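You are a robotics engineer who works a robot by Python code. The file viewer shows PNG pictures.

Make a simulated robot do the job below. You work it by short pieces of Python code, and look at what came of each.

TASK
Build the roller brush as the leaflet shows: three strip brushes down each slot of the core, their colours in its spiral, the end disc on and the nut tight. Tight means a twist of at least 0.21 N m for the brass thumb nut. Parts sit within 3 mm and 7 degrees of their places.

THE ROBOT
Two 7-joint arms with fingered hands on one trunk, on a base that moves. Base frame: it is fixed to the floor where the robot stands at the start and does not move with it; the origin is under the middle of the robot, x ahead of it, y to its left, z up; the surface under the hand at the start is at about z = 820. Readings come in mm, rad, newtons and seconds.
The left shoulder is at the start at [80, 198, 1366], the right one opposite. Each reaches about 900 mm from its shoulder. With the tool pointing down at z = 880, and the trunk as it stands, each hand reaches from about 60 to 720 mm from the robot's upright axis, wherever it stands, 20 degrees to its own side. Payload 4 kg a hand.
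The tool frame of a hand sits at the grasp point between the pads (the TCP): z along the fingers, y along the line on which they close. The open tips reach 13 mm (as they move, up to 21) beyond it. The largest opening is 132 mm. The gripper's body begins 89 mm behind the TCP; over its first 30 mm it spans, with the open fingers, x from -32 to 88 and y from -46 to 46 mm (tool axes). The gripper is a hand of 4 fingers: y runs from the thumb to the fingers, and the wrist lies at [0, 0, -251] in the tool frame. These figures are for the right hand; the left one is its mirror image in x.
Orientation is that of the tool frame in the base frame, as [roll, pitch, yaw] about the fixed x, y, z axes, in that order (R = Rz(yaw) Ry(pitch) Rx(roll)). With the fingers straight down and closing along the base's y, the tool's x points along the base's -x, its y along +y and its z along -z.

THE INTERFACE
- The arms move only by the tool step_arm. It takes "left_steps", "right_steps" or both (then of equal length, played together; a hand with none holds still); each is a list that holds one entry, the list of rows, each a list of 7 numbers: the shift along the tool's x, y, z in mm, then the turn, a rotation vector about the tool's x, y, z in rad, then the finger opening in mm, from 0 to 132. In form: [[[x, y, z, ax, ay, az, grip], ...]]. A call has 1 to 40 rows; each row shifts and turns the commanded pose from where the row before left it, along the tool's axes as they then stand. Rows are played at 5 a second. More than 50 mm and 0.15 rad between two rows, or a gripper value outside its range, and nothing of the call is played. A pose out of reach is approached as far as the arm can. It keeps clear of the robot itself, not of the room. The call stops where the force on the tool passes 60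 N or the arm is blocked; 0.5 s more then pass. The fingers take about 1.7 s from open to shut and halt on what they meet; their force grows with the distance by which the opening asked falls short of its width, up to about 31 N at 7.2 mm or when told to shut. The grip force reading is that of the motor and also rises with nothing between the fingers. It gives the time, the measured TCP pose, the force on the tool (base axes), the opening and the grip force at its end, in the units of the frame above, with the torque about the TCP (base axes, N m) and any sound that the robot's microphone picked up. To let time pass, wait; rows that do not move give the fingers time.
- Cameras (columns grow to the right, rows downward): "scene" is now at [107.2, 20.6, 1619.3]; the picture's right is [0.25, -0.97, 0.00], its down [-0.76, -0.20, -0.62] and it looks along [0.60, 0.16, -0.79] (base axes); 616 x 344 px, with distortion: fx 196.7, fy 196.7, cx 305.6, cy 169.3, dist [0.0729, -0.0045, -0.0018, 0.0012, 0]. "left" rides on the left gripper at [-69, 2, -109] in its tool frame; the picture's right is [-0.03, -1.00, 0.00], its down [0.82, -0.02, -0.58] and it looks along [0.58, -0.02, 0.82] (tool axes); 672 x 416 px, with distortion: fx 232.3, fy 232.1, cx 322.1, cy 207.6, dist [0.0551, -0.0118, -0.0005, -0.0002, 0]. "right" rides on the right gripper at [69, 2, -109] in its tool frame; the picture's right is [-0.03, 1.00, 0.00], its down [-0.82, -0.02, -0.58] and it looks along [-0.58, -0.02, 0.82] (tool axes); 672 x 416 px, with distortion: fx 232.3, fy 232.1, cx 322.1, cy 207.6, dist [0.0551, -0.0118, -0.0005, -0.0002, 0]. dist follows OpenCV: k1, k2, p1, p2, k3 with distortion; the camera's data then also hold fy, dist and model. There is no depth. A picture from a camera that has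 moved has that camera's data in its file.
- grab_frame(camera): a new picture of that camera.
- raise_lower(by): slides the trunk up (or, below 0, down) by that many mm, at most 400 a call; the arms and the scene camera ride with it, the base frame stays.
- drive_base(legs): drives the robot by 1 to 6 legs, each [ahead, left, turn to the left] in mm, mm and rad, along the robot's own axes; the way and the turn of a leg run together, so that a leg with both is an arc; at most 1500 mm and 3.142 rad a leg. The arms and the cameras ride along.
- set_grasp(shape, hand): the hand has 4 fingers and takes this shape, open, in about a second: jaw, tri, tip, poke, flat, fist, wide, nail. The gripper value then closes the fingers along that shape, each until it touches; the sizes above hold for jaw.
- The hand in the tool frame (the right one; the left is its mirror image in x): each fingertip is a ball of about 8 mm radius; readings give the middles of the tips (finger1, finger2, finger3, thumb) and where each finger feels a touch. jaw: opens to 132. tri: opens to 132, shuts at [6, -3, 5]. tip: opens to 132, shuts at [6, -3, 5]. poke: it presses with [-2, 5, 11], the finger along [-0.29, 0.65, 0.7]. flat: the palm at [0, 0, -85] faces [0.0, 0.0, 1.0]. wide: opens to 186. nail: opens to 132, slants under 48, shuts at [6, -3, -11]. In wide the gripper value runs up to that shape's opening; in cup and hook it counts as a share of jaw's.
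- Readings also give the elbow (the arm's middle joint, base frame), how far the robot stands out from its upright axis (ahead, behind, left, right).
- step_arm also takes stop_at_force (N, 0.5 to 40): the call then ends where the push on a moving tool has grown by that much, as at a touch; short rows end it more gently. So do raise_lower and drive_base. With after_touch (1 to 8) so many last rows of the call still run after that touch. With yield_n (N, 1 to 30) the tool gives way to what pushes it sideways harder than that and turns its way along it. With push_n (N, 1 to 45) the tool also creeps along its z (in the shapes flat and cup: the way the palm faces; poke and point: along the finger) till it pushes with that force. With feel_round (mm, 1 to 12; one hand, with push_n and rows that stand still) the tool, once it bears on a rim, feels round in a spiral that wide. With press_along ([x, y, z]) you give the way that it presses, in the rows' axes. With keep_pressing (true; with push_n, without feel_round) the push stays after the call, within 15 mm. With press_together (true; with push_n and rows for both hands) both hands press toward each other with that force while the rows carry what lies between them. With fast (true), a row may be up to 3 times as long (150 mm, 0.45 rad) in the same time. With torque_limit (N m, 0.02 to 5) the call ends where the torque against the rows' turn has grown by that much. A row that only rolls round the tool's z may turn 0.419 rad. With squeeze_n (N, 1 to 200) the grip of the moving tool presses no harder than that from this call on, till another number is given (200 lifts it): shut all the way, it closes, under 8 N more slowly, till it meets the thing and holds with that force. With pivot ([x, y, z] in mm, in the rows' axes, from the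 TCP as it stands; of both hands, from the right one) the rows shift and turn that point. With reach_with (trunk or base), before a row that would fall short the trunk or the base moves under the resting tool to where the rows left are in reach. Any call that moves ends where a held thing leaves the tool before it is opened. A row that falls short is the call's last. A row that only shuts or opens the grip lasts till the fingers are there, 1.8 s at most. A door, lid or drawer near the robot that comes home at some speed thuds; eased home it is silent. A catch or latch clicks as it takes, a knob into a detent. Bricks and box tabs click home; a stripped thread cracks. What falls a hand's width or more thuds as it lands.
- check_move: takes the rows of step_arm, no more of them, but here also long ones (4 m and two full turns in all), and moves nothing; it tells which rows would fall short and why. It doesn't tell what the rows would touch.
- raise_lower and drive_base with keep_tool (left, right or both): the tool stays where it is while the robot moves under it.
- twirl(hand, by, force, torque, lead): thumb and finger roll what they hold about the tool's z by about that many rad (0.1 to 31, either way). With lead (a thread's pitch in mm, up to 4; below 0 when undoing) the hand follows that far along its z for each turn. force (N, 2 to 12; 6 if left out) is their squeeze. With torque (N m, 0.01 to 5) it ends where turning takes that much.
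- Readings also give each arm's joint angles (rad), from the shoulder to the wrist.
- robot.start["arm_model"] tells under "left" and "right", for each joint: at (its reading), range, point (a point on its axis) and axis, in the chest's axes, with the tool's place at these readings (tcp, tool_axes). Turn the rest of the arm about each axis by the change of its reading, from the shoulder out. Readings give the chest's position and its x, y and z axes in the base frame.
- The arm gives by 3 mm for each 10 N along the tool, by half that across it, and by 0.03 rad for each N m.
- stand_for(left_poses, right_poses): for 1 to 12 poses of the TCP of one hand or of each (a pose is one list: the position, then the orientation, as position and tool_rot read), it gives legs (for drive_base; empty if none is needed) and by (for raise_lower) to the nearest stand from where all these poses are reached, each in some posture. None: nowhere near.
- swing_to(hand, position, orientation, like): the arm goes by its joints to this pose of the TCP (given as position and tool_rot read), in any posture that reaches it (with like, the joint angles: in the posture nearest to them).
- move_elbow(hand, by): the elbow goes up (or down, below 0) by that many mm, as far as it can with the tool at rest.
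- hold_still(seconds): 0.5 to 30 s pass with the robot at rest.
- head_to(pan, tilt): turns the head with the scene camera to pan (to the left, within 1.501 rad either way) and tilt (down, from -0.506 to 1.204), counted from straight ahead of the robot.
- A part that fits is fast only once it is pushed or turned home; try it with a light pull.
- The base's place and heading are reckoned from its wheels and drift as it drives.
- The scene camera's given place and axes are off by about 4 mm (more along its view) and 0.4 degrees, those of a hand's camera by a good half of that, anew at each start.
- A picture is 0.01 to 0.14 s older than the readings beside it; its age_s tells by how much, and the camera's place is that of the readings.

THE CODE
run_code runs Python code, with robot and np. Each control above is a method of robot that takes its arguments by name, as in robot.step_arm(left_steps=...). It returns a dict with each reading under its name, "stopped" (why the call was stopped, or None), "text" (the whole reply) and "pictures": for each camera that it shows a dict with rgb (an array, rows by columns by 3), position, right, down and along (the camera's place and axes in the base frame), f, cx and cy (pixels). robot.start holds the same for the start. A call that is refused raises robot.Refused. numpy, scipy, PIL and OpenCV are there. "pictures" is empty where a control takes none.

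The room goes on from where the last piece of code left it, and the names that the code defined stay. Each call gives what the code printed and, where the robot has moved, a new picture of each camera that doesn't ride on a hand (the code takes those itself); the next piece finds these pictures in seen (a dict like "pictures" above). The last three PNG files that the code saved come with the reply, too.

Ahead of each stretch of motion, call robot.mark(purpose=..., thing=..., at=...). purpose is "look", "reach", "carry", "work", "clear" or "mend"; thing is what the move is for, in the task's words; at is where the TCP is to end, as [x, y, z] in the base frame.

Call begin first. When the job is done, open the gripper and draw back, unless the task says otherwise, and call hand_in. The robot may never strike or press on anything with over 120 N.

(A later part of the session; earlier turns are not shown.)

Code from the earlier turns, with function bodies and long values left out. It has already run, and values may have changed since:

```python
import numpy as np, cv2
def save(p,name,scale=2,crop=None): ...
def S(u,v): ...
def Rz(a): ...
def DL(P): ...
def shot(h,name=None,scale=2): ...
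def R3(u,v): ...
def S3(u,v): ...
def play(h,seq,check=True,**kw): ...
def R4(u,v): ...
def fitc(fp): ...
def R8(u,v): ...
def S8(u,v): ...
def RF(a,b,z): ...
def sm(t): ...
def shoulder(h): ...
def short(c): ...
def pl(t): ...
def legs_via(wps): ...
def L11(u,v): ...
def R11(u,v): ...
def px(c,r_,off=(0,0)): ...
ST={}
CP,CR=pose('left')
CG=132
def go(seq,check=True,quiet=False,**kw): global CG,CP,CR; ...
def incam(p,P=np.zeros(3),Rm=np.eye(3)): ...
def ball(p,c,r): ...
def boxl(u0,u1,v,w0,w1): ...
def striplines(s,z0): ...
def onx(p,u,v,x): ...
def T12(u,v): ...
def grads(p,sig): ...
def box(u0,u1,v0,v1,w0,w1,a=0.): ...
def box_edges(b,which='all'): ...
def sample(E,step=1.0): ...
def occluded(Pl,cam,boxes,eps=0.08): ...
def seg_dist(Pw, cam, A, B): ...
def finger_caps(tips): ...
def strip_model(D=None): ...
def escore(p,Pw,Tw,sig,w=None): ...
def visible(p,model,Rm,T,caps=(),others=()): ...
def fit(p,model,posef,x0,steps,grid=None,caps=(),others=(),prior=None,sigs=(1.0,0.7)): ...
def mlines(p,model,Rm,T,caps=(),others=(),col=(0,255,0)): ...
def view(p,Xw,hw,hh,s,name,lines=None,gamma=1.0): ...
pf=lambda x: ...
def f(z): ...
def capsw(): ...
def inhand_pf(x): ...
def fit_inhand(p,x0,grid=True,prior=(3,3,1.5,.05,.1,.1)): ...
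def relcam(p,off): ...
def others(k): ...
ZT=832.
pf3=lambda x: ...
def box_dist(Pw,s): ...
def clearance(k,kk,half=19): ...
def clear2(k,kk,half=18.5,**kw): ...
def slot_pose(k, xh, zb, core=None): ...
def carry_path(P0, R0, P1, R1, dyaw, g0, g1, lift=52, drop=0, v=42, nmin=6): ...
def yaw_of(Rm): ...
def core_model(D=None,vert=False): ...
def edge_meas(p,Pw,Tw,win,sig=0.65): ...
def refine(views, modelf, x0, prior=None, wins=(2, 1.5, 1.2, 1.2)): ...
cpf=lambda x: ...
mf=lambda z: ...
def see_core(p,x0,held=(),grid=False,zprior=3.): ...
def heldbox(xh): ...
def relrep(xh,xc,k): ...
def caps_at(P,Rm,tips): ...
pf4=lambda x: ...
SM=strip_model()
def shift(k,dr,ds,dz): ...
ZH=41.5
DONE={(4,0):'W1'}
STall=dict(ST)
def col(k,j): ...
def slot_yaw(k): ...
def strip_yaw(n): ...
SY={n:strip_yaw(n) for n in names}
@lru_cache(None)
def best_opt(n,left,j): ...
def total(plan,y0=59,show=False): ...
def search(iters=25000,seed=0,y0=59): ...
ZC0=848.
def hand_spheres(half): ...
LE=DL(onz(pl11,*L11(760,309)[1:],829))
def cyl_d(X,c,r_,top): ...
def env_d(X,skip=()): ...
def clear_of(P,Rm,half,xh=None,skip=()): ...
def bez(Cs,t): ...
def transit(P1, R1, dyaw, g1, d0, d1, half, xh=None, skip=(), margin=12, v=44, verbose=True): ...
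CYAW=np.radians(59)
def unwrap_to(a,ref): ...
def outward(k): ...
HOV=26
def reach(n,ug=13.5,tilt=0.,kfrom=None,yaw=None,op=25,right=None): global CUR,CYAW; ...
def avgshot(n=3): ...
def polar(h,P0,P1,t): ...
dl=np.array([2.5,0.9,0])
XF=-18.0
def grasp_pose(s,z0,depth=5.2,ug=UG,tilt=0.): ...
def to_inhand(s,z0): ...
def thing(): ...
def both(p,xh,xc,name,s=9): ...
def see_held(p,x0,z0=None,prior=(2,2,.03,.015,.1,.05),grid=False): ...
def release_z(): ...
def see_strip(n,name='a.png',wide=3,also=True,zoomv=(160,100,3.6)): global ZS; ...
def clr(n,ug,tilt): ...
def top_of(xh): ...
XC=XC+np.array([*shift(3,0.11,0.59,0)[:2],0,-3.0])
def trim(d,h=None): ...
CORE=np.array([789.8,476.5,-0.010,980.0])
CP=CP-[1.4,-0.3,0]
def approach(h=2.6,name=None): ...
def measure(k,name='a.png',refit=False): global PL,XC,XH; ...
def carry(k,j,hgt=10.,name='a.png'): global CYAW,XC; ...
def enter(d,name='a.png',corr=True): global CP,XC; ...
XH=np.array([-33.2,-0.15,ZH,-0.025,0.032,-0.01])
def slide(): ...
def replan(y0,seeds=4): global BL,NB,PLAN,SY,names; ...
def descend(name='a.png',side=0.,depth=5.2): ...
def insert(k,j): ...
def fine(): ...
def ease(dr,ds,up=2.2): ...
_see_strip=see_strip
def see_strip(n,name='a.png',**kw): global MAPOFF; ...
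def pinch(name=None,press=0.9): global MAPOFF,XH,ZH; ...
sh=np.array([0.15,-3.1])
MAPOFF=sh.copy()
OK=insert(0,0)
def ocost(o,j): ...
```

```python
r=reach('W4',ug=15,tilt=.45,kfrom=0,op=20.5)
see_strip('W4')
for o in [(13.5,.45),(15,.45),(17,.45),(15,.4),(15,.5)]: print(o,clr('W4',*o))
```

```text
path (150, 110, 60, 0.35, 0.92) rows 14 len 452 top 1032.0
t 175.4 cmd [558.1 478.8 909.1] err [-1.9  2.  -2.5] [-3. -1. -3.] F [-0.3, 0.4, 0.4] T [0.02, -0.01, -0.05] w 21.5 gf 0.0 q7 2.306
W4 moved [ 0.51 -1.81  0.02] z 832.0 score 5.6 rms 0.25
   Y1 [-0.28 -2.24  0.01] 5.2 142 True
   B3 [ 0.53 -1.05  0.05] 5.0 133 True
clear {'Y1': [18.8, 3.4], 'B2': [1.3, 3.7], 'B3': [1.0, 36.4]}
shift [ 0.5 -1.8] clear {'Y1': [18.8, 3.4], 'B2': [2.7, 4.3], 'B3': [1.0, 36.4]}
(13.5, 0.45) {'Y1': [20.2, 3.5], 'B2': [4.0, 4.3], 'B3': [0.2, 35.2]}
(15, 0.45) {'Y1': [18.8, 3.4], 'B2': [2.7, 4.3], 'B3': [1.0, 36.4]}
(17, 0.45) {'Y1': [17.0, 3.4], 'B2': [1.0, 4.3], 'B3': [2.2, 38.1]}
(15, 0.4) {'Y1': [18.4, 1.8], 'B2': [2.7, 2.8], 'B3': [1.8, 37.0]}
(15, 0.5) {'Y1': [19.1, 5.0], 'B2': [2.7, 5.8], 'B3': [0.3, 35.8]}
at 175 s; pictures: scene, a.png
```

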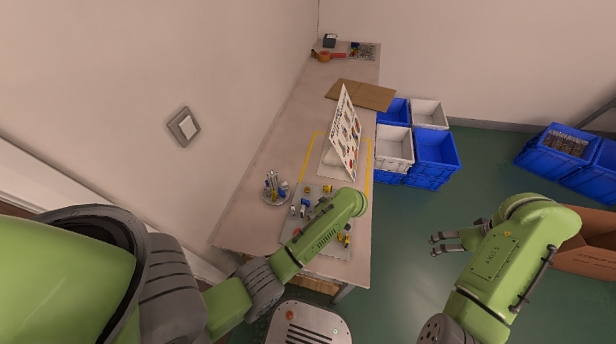

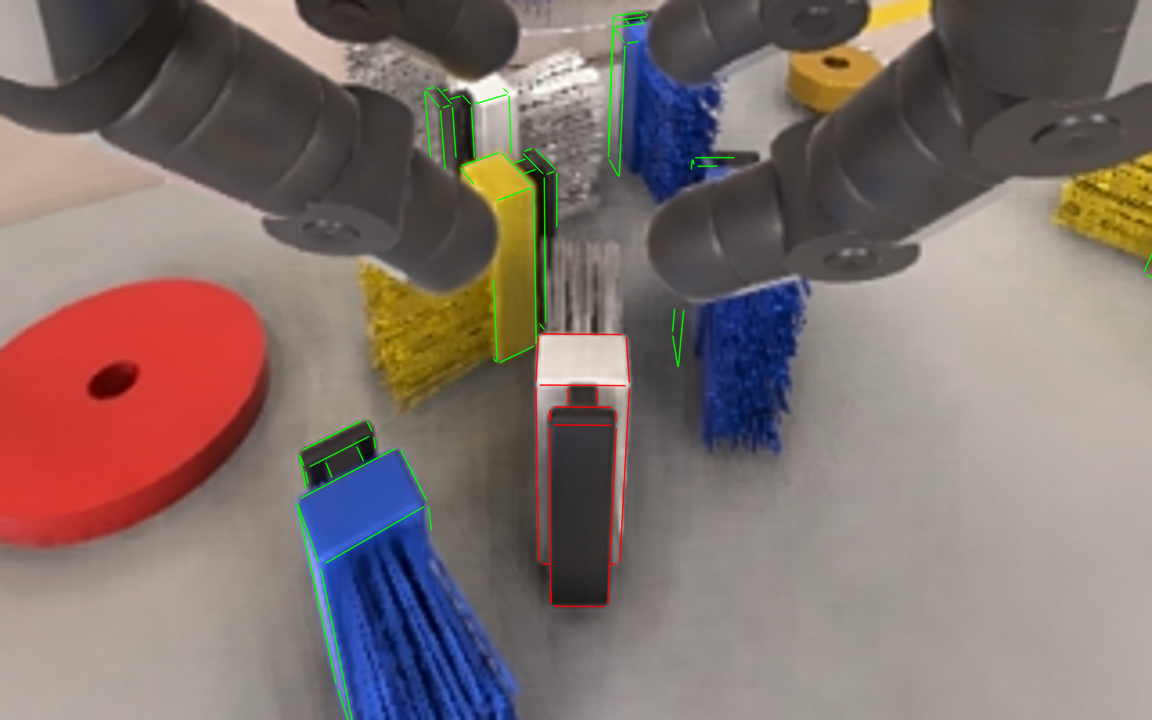

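```python
b2=STall['B2'].copy();b2[:2]-=(Rz(np.radians(112))@dl)[:2];b2[:2]+=MAPOFF;print(b2-ST['B2']);ST['B2']=b2
for o in [(15,.45),(17,.45),(19,.45)]: print(o,clr('W4',*o))
CUR['ug']=17.5
descend('a.png',side=0.5,depth=5.0)
```

```text
[ 0.7871214  -2.0988282  -0.08365127]
(15, 0.45) {'Y1': [18.8, 3.4], 'B2': [3.6, 4.4], 'B3': [1.0, 36.4]}
(17, 0.45) {'Y1': [17.0, 3.4], 'B2': [1.7, 4.5], 'B3': [2.2, 38.1]}
(19, 0.45) {'Y1': [15.2, 3.4], 'B2': [-0.1, 4.5], 'B3': [3.5, 39.8]}
t 176.7 cmd [561.1 476.8 883.3] err [-0.7  1.8 -3.4] [-1.  1. -4.] F [-0.1, -0.6, -0.5] T [-0.03, 0.02, -0.03] w 21.5 gf 0.0 q7 2.389
None
W4 moved [-1.06  0.42  0.01] z 832.5 score 5.6 rms 0.3
clear {'Y1': [17.6, 3.4], 'B2': [2.3, 4.8], 'B3': [1.6, 37.4]}
at 177 s; pictures: scene, a.png
```

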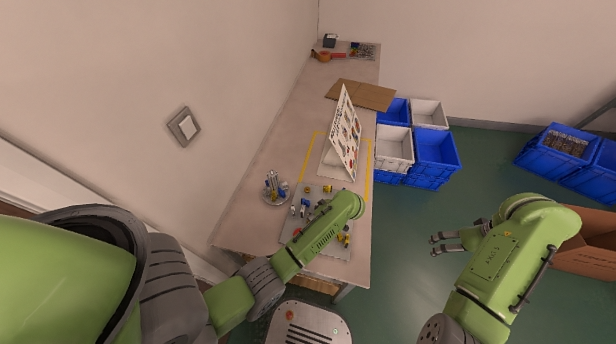

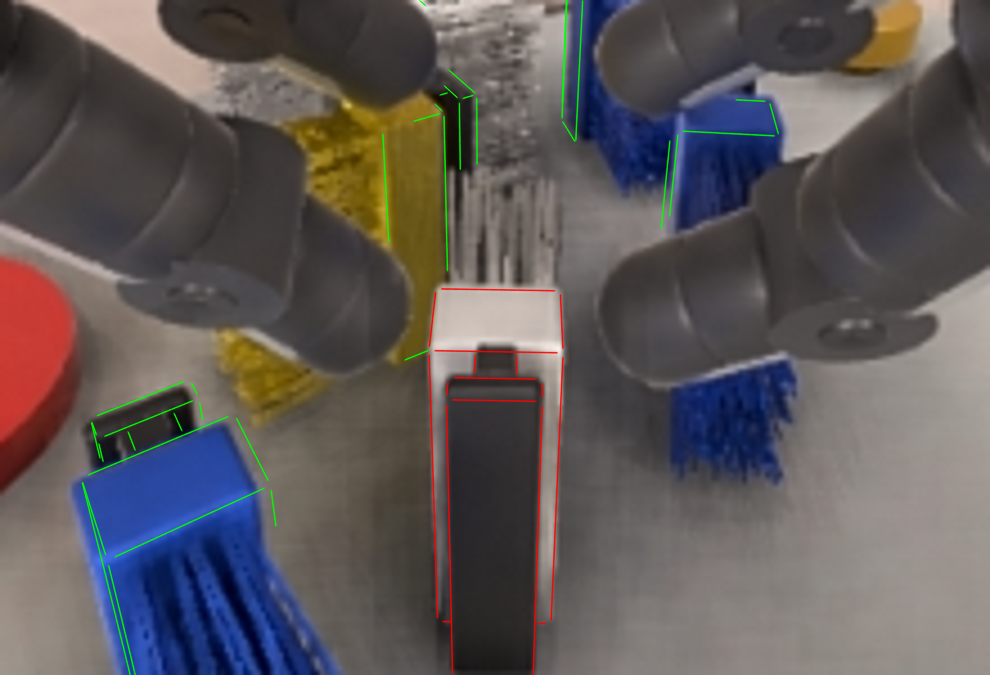

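```python
pinch()
d,rv=carry(0,1,hgt=11,name='b.png')
```

```text
pinch offset [-0.78 -0.95 -0.91]
t 177.9 cmd [561.2 477.6 882.4] err [-1.9  2.4 -0.8] [-3.  1. -5.] F [0.0, 0.4, 0.7] T [0.01, 0.04, -0.01] w 14.5 gf 15.6 q7 2.393
[[-18.4, 5.5, 4.5], None, None, [-18.1, -8.4, 3.9]]
expected [-51.108, -0.254, 30.482, 0.002, 0.45, 0.008] held [-51.388, -0.735, 30.481, -0.024, 0.441, -0.023] 0.24
path (50, 60, 60, 0.08, 0.95) rows 12 len 355 top 1077.0
t 182.0 cmd [ 839.9  475.3 1040.5] err [-1.7  0.6 -0.9] [-1. -4. -3.] F [0.0, 0.3, -0.1] T [-0.01, -0.01, -0.02] w 14.4 gf 16.0 q7 1.702
held [-51.583, -0.551, 30.505, -0.025, 0.446, -0.011] 0.27
core [789.945, 475.184, -0.011, 980.636] 0.22
head bottom vs slot: radial -0.32 side 1.15 height 10.26 | roll -0.003 pitch 0.005 yaw 0.013
at 182 s; pictures: scene, b.png
```

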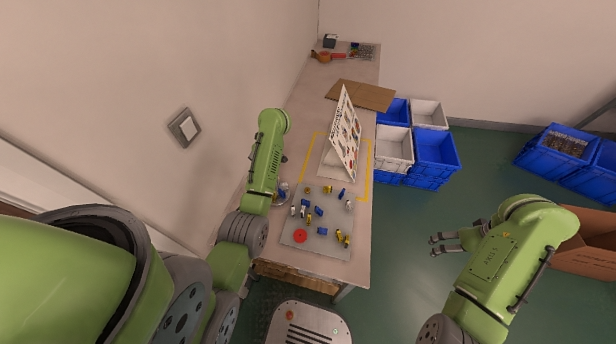

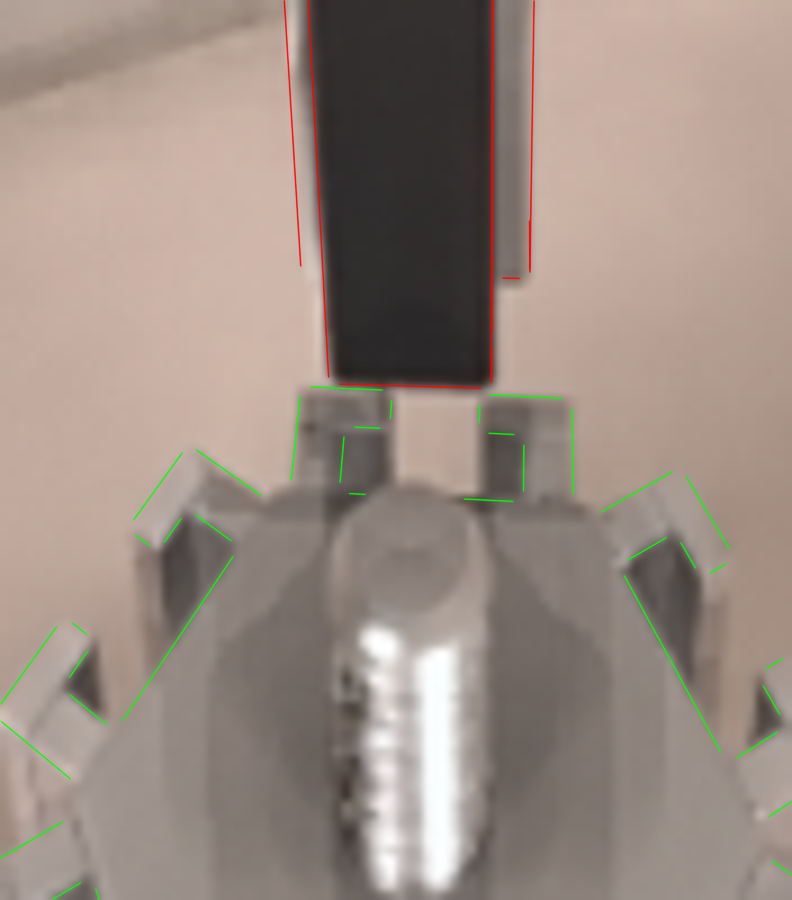

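```python
OK=fine();print(OK)
```

```text
t 183.1 cmd [ 840.   473.5 1033.4] err [-2.9  1.5 -0.3] [-3. -0.  1.] F [0.4, -0.6, -0.2] T [0.0, 0.01, -0.05] w 14.4 gf 15.9 q7 1.716
top moved [0.   0.01 0.01]
core [791.26, 475.306, -0.016, 980.334] 0.19
head bottom vs slot: radial -1.31 side -0.06 height 3.30 | roll -0.000 pitch 0.000 yaw 0.005
t 183.8 cmd [ 841.3  473.6 1031.5] err [-2.   1.6 -1.4] [-3. -0.  2.] F [0.0, 0.5, -0.1] T [0.03, -0.01, -0.02] w 14.4 gf 15.9 q7 1.721
top moved [0.04 0.18 0.01]
core [790.367, 475.67, -0.015, 980.226] 0.17
head bottom vs slot: radial 0.90 side -0.37 height 1.51 | roll -0.000 pitch 0.000 yaw 0.004
t 185.5 cmd [ 840.4  474.  1025. ] err [-1.2  1.  -3.1] [-4.  1.  3.] F [0.7, 0.1, -1.2] T [-0.02, 0.01, 0.01] w 14.4 gf 15.7 q7 1.738
top moved [0.15 0.39 0.02]
core [790.456, 474.795, -0.015, 981.242] 0.2
head bottom vs slot: radial -0.10 side 0.88 height -6.01 | roll -0.000 pitch 0.000 yaw 0.004
True
at 186 s; pictures: scene, a.png
```

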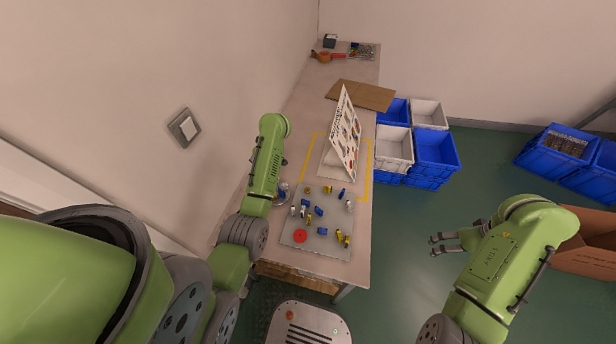

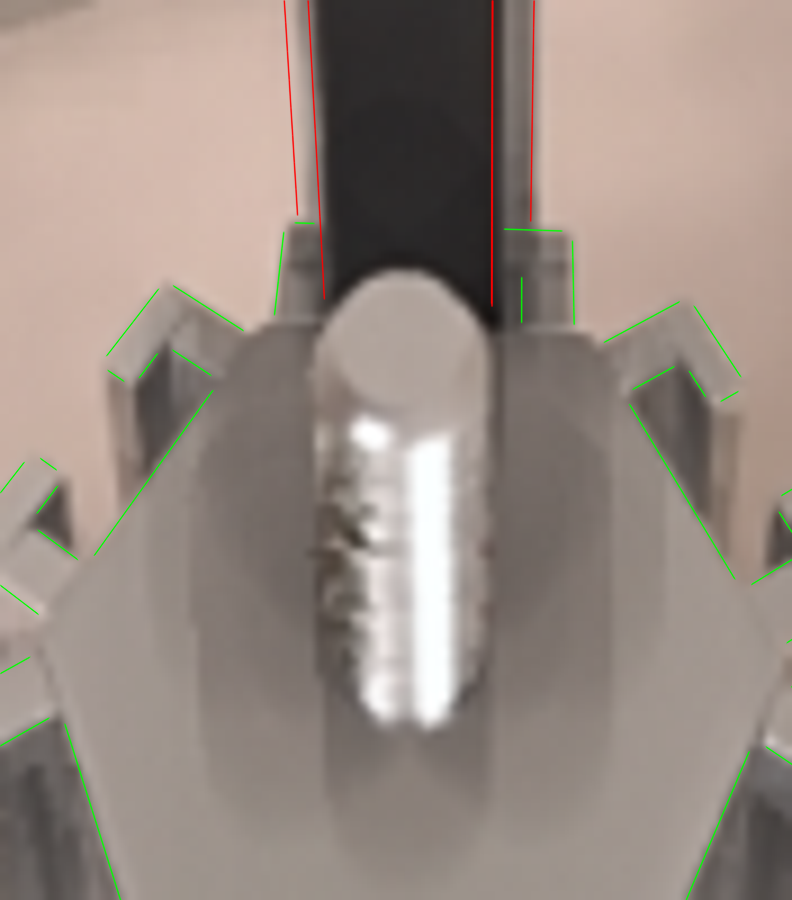

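```python
def release_z():
    j=CUR['j'];k=CUR['k'];Ts=CR@XH[:3];zfin=ZC0+44*j-Ts[2]
    z=max(zfin+(13 if any(((k+s)%6,j) in DONE for s in(-1,1)) else 4),922)
    if CUR['tilt']>0.2: z=max(z,CORE[3]-22-(CR@np.array([XF,0,5]))[2])
    return z
print(release_z(),[(z,round(clear_of(np.array([*CP[:2],z]),CR,13),1),round(clear_of(np.array([*CP[:2],z]),CR,18.5),1)) for z in (1000,990,980,970,960,950)])
assert clear_of(np.array([*CP[:2],release_z()]),CR,13)>1
slide()
r=reach('Y5',ug=16,kfrom=0,op=22)
see_strip('Y5')
```

```text
970.2705360013268 [(1000, np.float64(8.3), np.float64(10.0)), (990, np.float64(6.1), np.float64(8.0)), (980, np.float64(5.1), np.float64(8.0)), (970, np.float64(5.1), np.float64(8.0)), (960, np.float64(5.1), np.float64(8.0)), (950, np.float64(5.1), np.float64(8.0))]
t 188.1 cmd [840.4 473.5 970.3] err [-1.3  1.1 -1.6] [-4.  1.  1.] F [-0.9, -1.1, -0.5] T [0.01, 0.02, 0.04] w 14.4 gf 15.6 q7 1.876
released W4 20.3 [-0.2, 0.6, -0.3]
Traceback (most recent call last):
  File "code81", line 10, in <module>
    r=reach('Y5',ug=16,kfrom=0,op=22)
  File "code49", line 9, in reach
    seq=transit(Pg+[0,0,HOV],Rg,y1-y0,op,d0,[0,0,1],18)
  File "code48", line 70, in transit
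    raise RuntimeError('no path: '+str(why))
RuntimeError: no path: None
at 189 s; pictures: scene
```

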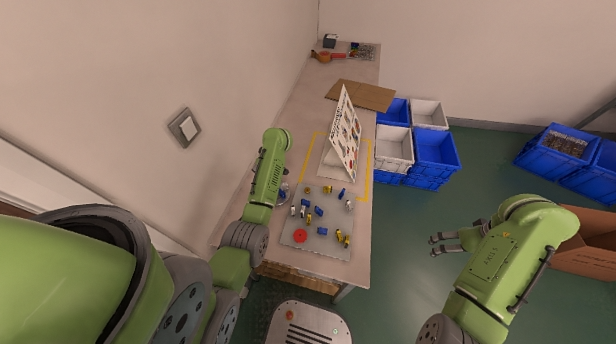

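```python
def reach(n,ug=13.5,tilt=0.,kfrom=None,yaw=None,op=21.5):
    global CYAW,CUR
    Pg,Rg=grasp_pose(ST[n],ZT,ug=ug,tilt=tilt);y1=unwrap_to(yaw_of(Rg),np.radians(SY[n] if yaw is None else yaw));y0=unwrap_to(yaw_of(CR),CYAW)
    out=[]
    for d0 in (outward(kfrom)*0.7+[0,0,.7],outward(kfrom)*0.2+[0,0,1.]):
        try:
            s=transit(Pg+[0,0,HOV],Rg,y1-y0,op,d0,[0,0,1],18,verbose=False);out.append((len(s)+np.linalg.norm(np.diff([CP]+[q[0] for q in s],axis=0),axis=1).sum()/100,s))
        except RuntimeError as e: print(e)
    seq=min(out,key=lambda o:o[0])[1];print('rows',len(seq),'top',max(q[0][2] for q in seq).round())
    CUR=dict(n=n,ug=ug,tilt=tilt)
    robot.mark(purpose='reach',thing=thing(),at=list(map(float,Pg)))
    r=go(seq);CYAW=y1
    return r
Pg,Rg=grasp_pose(ST['Y5'],ZT,ug=16);print(clear_of(Pg+[0,0,HOV],Rg,18),clear_of(Pg,Rg,18,skip=('Y5',)))
r=reach('Y5',ug=16,kfrom=0,op=22)
see_strip('Y5')
```

```text
11.540108424512681 11.540108424512681
no path: None
rows 12 top 1040.0
t 192.9 cmd [612.3 339.4 901.8] err [ 0.2  2.9 -0.8] [0. 0. 3.] F [-0.8, 0.5, -0.9] T [-0.01, -0.01, 0.0] w 21.3 gf 0.1 q7 2.902
Y5 moved [-0.91 -3.47 -0.01] z 831.4 score 4.6 rms 0.29
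clear {}
shift [-0.9 -3.5] clear {}
at 193 s; pictures: scene, a.png
```

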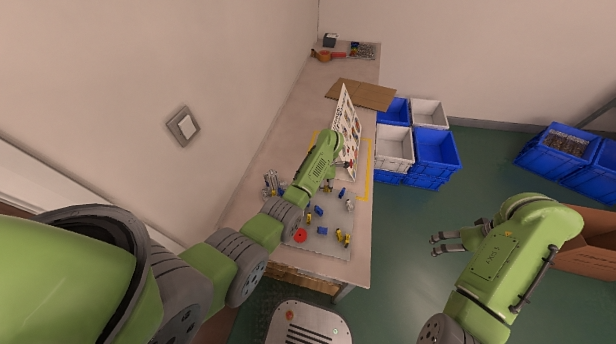

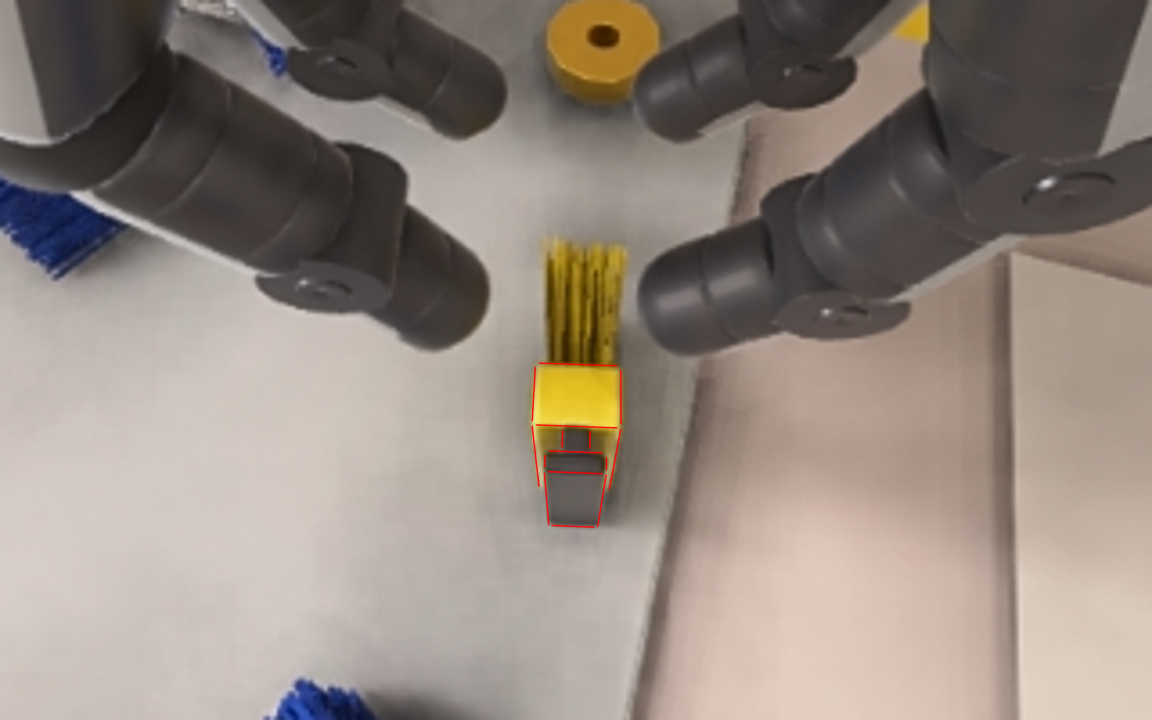

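```python
ps=shot('scene');save(ps,'a.png',8,(280,70,400,210))
shot('right','b.png',1.5)
print(DL(CP),LE)
```

```text
[693.43106089  96.22641761 901.8       ] [753.36231764  13.98370346 829.        ]
at 193 s; pictures: a.png, b.png
```

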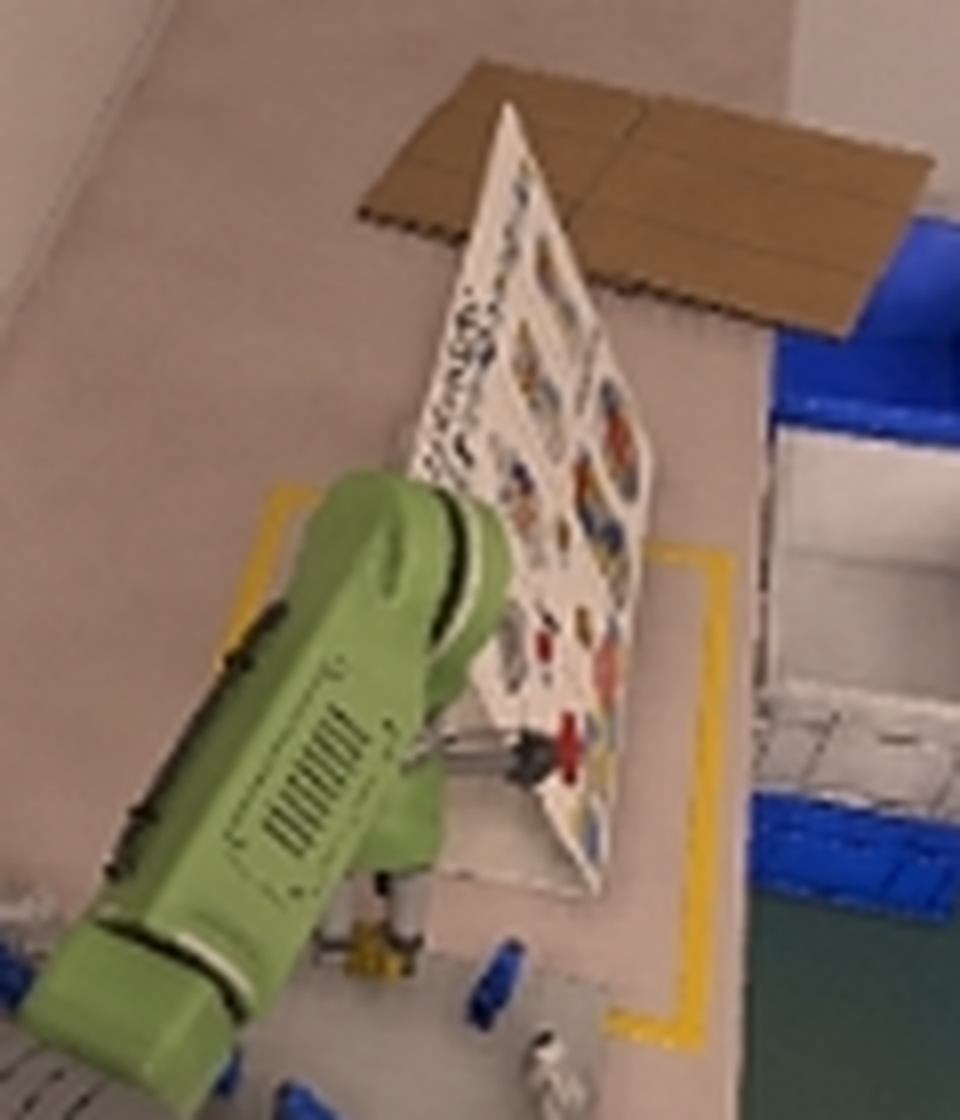

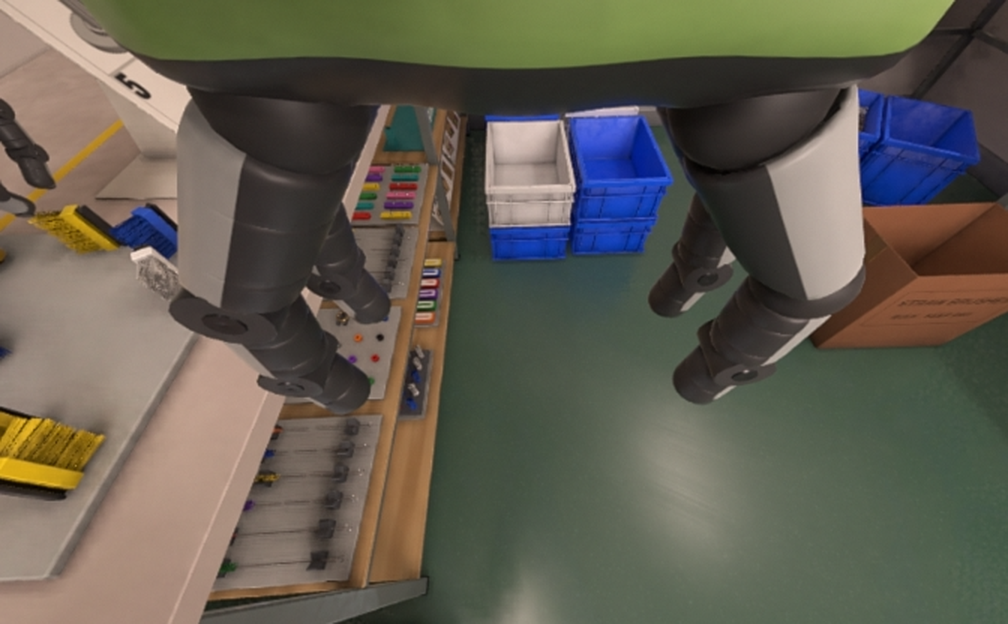

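```python
descend(None);pinch()
OK=insert(1,1);print(OK)
```

```text
t 194.2 cmd [611.5 335.8 875.8] err [-0.1  0.8 -0.8] [0. 0. 3.] F [0.0, 0.3, -0.2] T [-0.01, 0.04, 0.03] w 21.3 gf 0.0 q7 2.983
None
Y5 moved [ 0.65  1.35 -0.  ] z 831.8 score 4.6 rms 0.32
clear {}
pinch offset [ 1.34 -0.62  0.18]
t 195.7 cmd [611.5 335.8 874.9] err [ 0.   1.8 -1.5] [0. 0. 3.] F [0.0, 0.8, -0.5] T [0.02, 0.01, -0.01] w 5.6 gf 16.1 q7 2.985
[[-17.6, 7.4, 5.5], None, None, [-18.2, -7.1, 5.4]]
expected [-32.657, -1.159, 42.784, 0.0, 0.0, -0.015] held [-32.853, 0.123, 42.796, -0.003, -0.001, 0.009] 0.3
path (50, 60, 60, 0.08, 0.95) rows 12 len 351 top 1070.0
t 200.4 cmd [ 815.3  519.  1032.7] err [-1.6  2.3 -4. ] [-1. -0.  0.] F [-0.2, -1.3, -0.3] T [-0.03, 0.01, 0.02] w 6.1 gf 15.7 q7 2.257
held [-34.008, 0.867, 42.784, -0.004, 0.024, 0.069] 0.34
core [789.743, 474.092, -0.012, 981.368] 0.3
head bottom vs slot: radial 0.94 side 0.47 height 8.64 | roll -0.001 pitch 0.026 yaw 0.061
Traceback (most recent call last):
  File "code84", line 3, in <module>
    OK=insert(1,1);print(OK)
  File "code70", line 3, in insert
    d,rv=carry(k,j,hgt=10,name='b.png');assert np.abs(d[:2]).max()<5 and 5<d[2]<15 and np.abs(rv).max()<.06
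                                               ^^^^^^^^^^^^^^^^^^^^^^^^^^^^^^^^^^^^^^^^^^^^^^^^^^^^^^^^^^^^
AssertionError
at 200 s; pictures: scene, b.png
```

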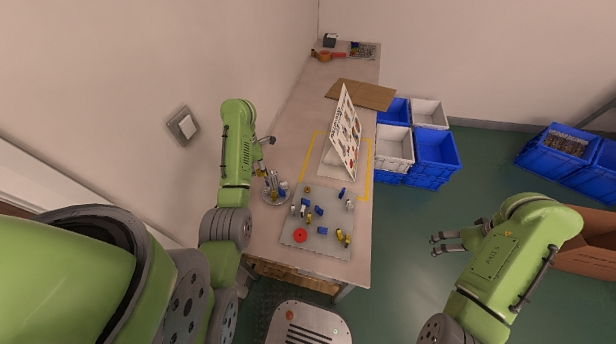

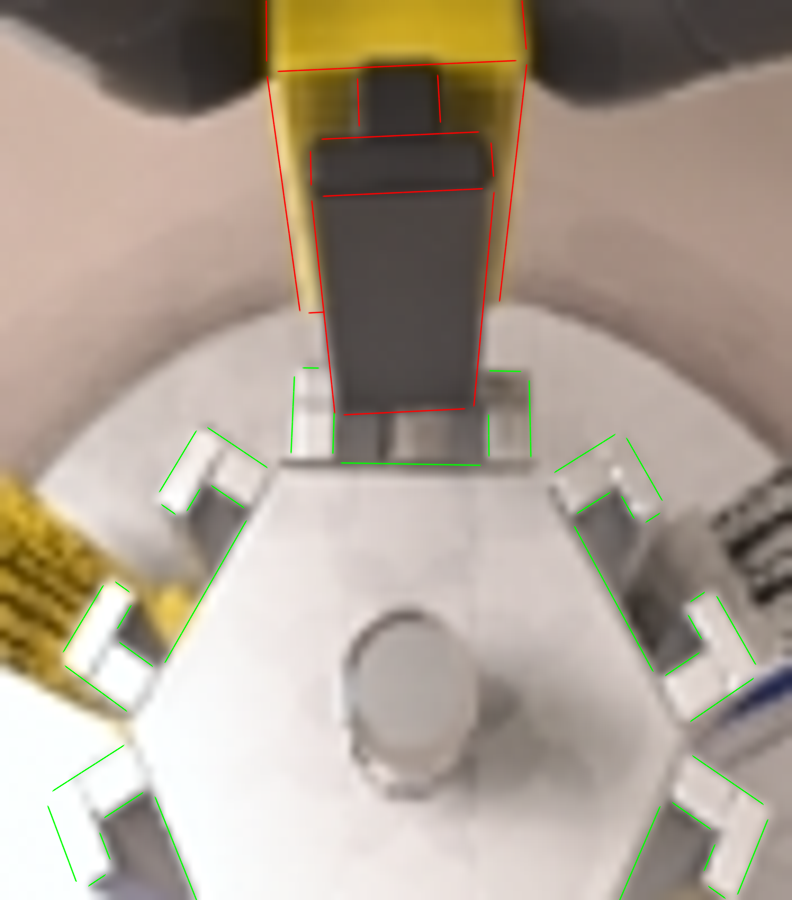

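```python
def insert(k,j):
    d,rv=carry(k,j,hgt=10,name='b.png');assert np.abs(d[:2]).max()<5 and 5<d[2]<15 and np.abs(rv[:2]).max()<.06 and abs(rv[2])<.1
    return fine()
OK=fine();print(OK)
```

```text
t 202.1 cmd [ 816.4  515.9 1028. ] err [-0.1  1.6 -3.6] [-2.  1. -2.] F [0.4, 0.8, -0.5] T [0.01, 0.0, 0.02] w 6.1 gf 15.5 q7 2.267
top moved [ 0.28 -0.46 -0.  ]
core [789.554, 474.472, -0.009, 980.135] 0.3
head bottom vs slot: radial -0.23 side -0.39 height 4.23 | roll -0.000 pitch 0.000 yaw -0.002
t 204.2 cmd [ 816.2  516.3 1019.5] err [-0.1  2.6 -2. ] [-2.  1. -2.] F [0.5, 0.1, 0.1] T [0.0, -0.03, -0.01] w 6.1 gf 16.7 q7 2.283
top moved [ 0.57 -0.35  0.03]
core [789.696, 474.004, -0.009, 979.61] 0.29
head bottom vs slot: radial 0.33 side 0.35 height -3.74 | roll -0.000 pitch 0.000 yaw -0.003
False
at 204 s; pictures: scene, a.png
```

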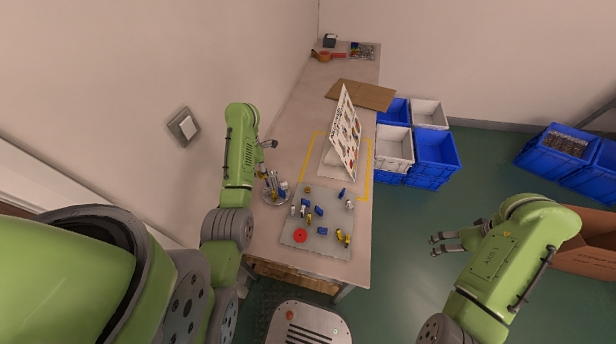

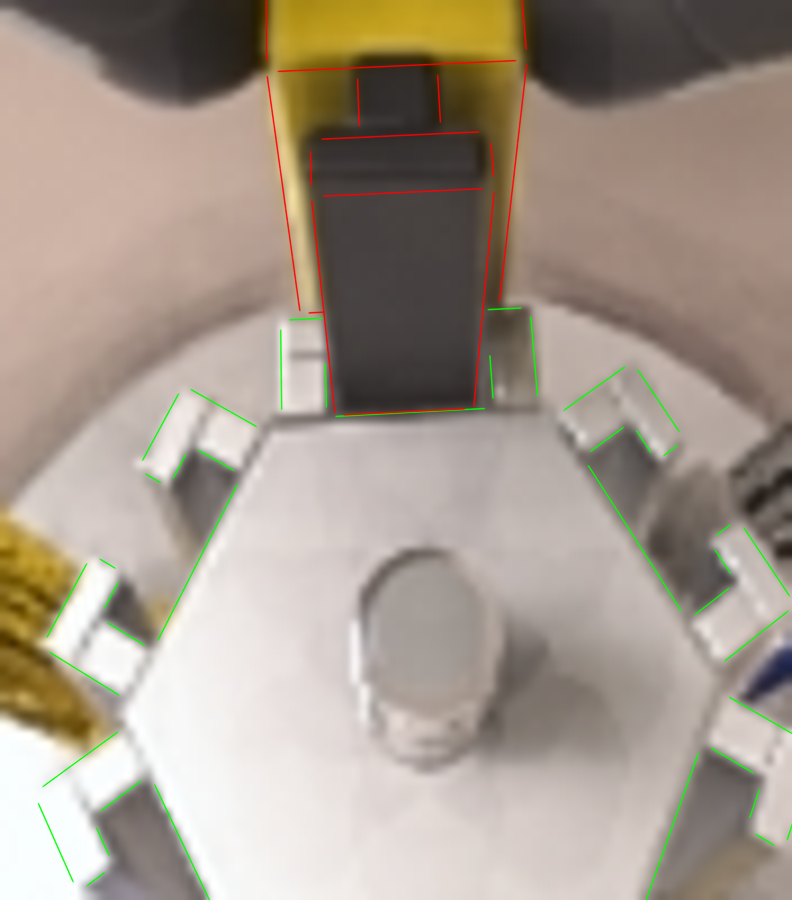

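```python
slide()
r=reach('W6',ug=16,kfrom=1,op=22)
see_strip('W6')
```

```text
t 207.7 cmd [816.3 516.  948.6] err [-0.9  2.5 -1. ] [-2.  1. -2.] F [0.1, 0.0, -0.6] T [-0.04, 0.01, 0.04] w 6.1 gf 15.5 q7 2.466
released Y5 22.0 [-0.1, 0.6, -0.1]
rows 37 top 1017.0
t 216.9 cmd [468.8 356.8 901.8] err [-1.4  2.7 -0.4] [-1. -3.  4.] F [0.4, 0.4, 0.4] T [-0.02, 0.0, 0.02] w 21.8 gf 0.3 q7 -1.07
W6 moved [ 0.22 -4.02  0.01] z 831.2 score 4.3 rms 0.32
clear {}
shift [ 0.2 -4. ] clear {}
at 217 s; pictures: scene, a.png
```

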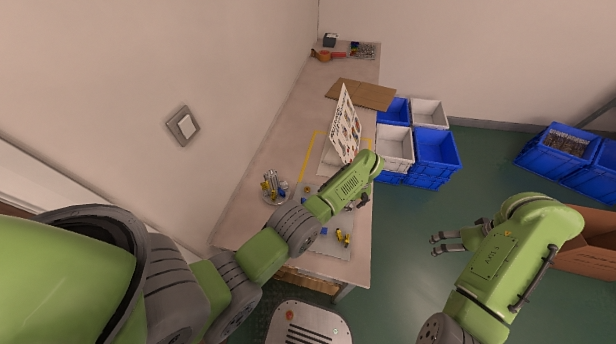

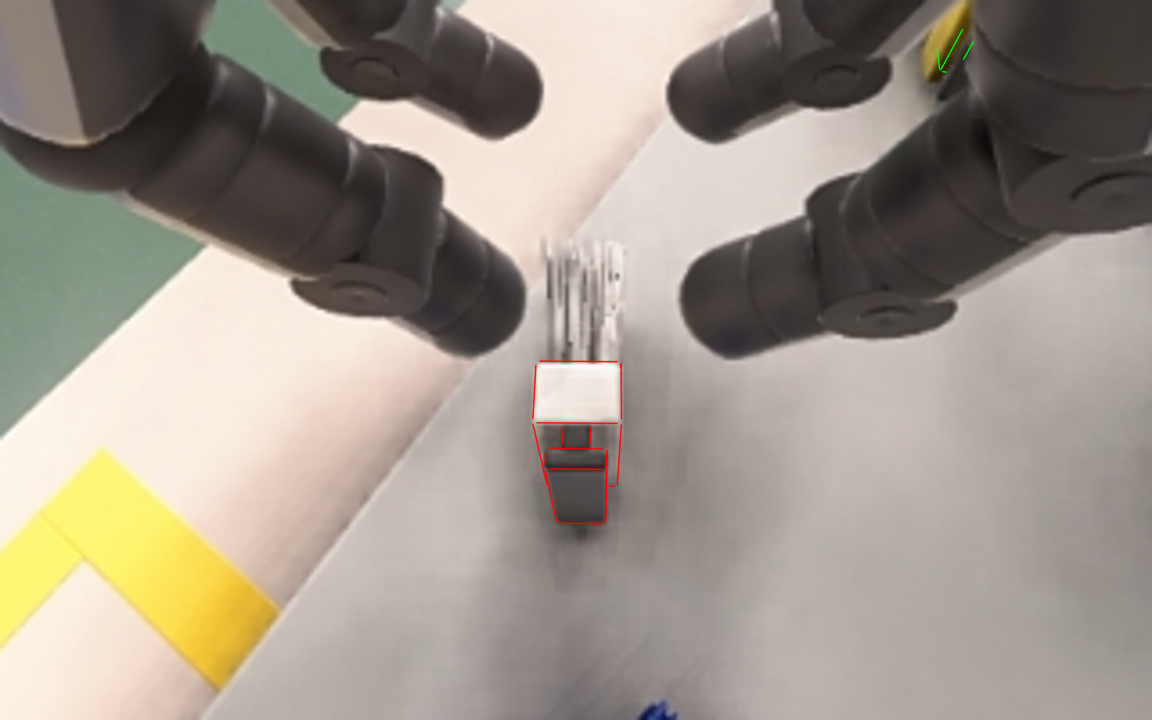

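```python
MAPOFF=MAPOFF-np.array([0,-2.4]);CORE[1]-=1.8;CORE[0]=790.1
descend(None);pinch()
OK=insert(3,1);print(OK)
```

```text
t 218.8 cmd [468.9 352.6 875.8] err [-0.1  2.  -0.6] [-4. -3.  3.] F [0.1, -0.2, -0.7] T [-0.01, 0.01, -0.01] w 21.8 gf 0.1 q7 -1.028
None
W6 moved [-0.48  0.95  0.01] z 831.2 score 3.9 rms 0.31
clear {}
pinch offset [0.94 0.31 0.81]
t 220.3 cmd [468.9 352.6 874.9] err [-1.4  2.  -1.6] [-4. -3.  3.] F [0.1, 0.8, -0.3] T [0.0, -0.01, 0.0] w 7.7 gf 16.3 q7 -1.028
[[-18.2, 8.5, 3.9], None, None, [-17.8, -6.6, 4.0]]
expected [-33.066, 0.448, 43.412, 0.0, 0.0, 0.027] held [-34.018, 1.762, 43.405, -0.016, 0.028, 0.003] 0.31
path (50, 25, 0, 0.08, 0.95) rows 11 len 336 top 1043.0
t 224.0 cmd [ 740.7  474.2 1034.4] err [-0.4  3.4  1.2] [ 0. -5. -0.] F [-0.7, -0.6, 0.1] T [-0.02, 0.0, -0.01] w 7.0 gf 15.9 q7 -1.407
held [-34.139, 1.554, 43.411, -0.008, 0.028, -0.002] 0.27
core [788.546, 471.969, -0.012, 978.224] 0.31
head bottom vs slot: radial -1.64 side -2.51 height 11.77 | roll 0.009 pitch -0.001 yaw -0.002
t 225.5 cmd [ 739.   471.8 1025.6] err [0.9 4.3 0.3] [ 0. -5. -0.] F [-0.2, -0.4, -0.5] T [-0.01, 0.01, -0.01] w 7.0 gf 16.3 q7 -1.396
top moved [ 0.   -0.04 -0.  ]
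core [789.14, 472.889, -0.012, 979.253] 0.29
head bottom vs slot: radial 0.58 side 0.92 height 1.97 | roll 0.009 pitch -0.001 yaw -0.003
t 226.7 cmd [ 739.6  472.7 1025. ] err [-0.2  3.1 -1.4] [ 0. -5. -0.] F [-0.1, -0.7, 0.3] T [-0.02, -0.01, -0.01] w 7.0 gf 15.7 q7 -1.396
top moved [ 0.   -0.04 -0.  ]
core [788.703, 473.241, -0.012, 979.904] 0.3
head bottom vs slot: radial -0.44 side 0.36 height 0.75 | roll 0.009 pitch -0.001 yaw -0.002
t 228.1 cmd [ 739.2  473.  1019.5] err [-0.5  3.3 -1.4] [ 0. -5. -0.] F [0.1, 0.2, -0.1] T [0.03, -0.03, 0.01] w 7.0 gf 15.7 q7 -1.386
top moved [ 0.05 -0.02  0.  ]
core [789.588, 472.517, -0.011, 980.082] 0.29
head bottom vs slot: radial 0.89 side -0.74 height -4.93 | roll 0.009 pitch -0.001 yaw -0.004
True
at 228 s; pictures: scene, b.png, a.png
```

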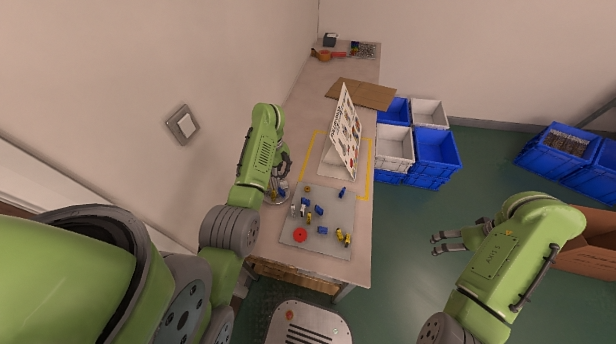

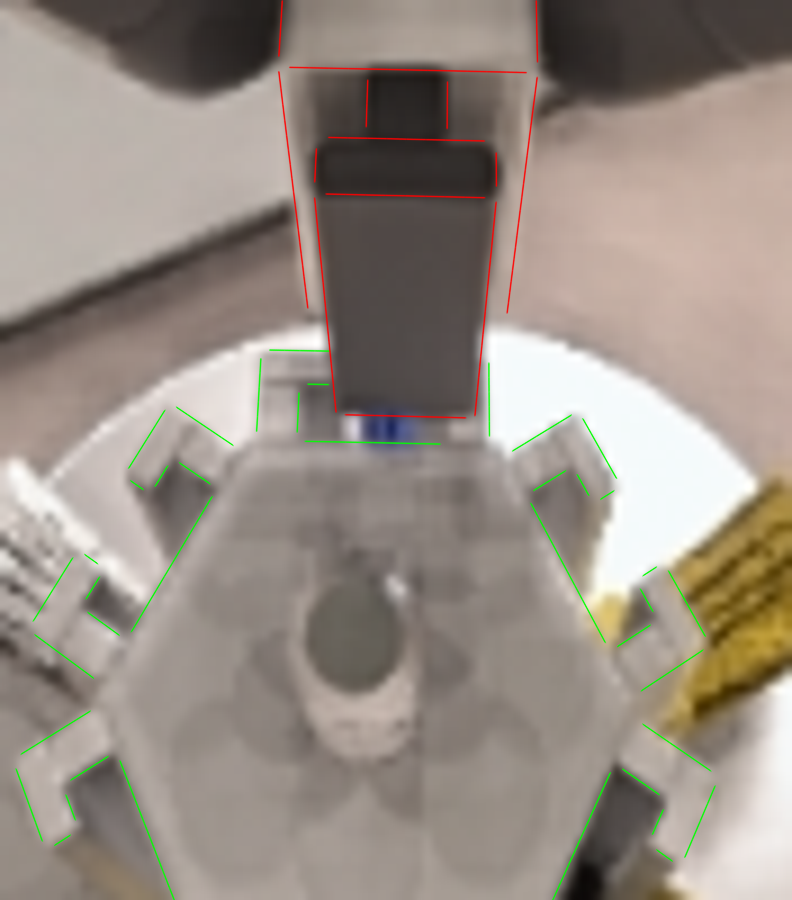

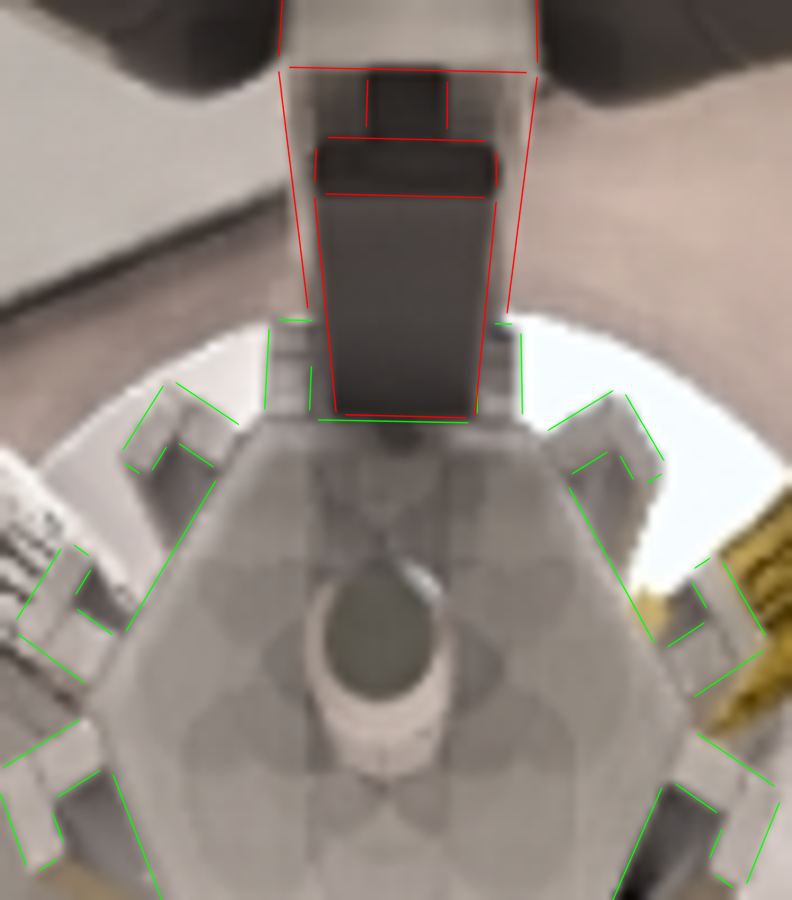

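```python
_slide=slide
def slide():
    global CP
    _slide();e=XC[:2]-CORE[:2];CP=CP-[*(0.6*e),0];print('anchor',e.round(1))
slide()
Pg,Rg=grasp_pose(ST['B5'],ZT,ug=16);print(clear_of(Pg,Rg,18,skip=('B5',)))
r=reach('B5',ug=16,kfrom=3,op=22)
see_strip('B5')
```

```text
t 231.7 cmd [739.7 472.5 940.4] err [-2.3  2.9 -0.2] [ 0. -5. -0.] F [0.8, -0.1, 1.2] T [0.03, -0.04, 0.02] w 7.0 gf 16.0 q7 -1.246
released W6 21.9 [-0.3, -0.4, 0.1]
anchor [-0.5 -2.2]
6.457870958292993
rows 13 top 957.0
t 236.0 cmd [534.6 326.2 901.8] err [-3.   0.9 -0.2] [-4. -1.  2.] F [-0.4, -0.4, -0.6] T [0.01, -0.01, 0.02] w 21.7 gf 0.0 q7 -2.093
B5 moved [ 3.17 -1.71  0.03] z 831.8 score 3.9 rms 0.39
clear {}
shift [ 3.2 -1.7] clear {}
at 236 s; pictures: scene, a.png
```

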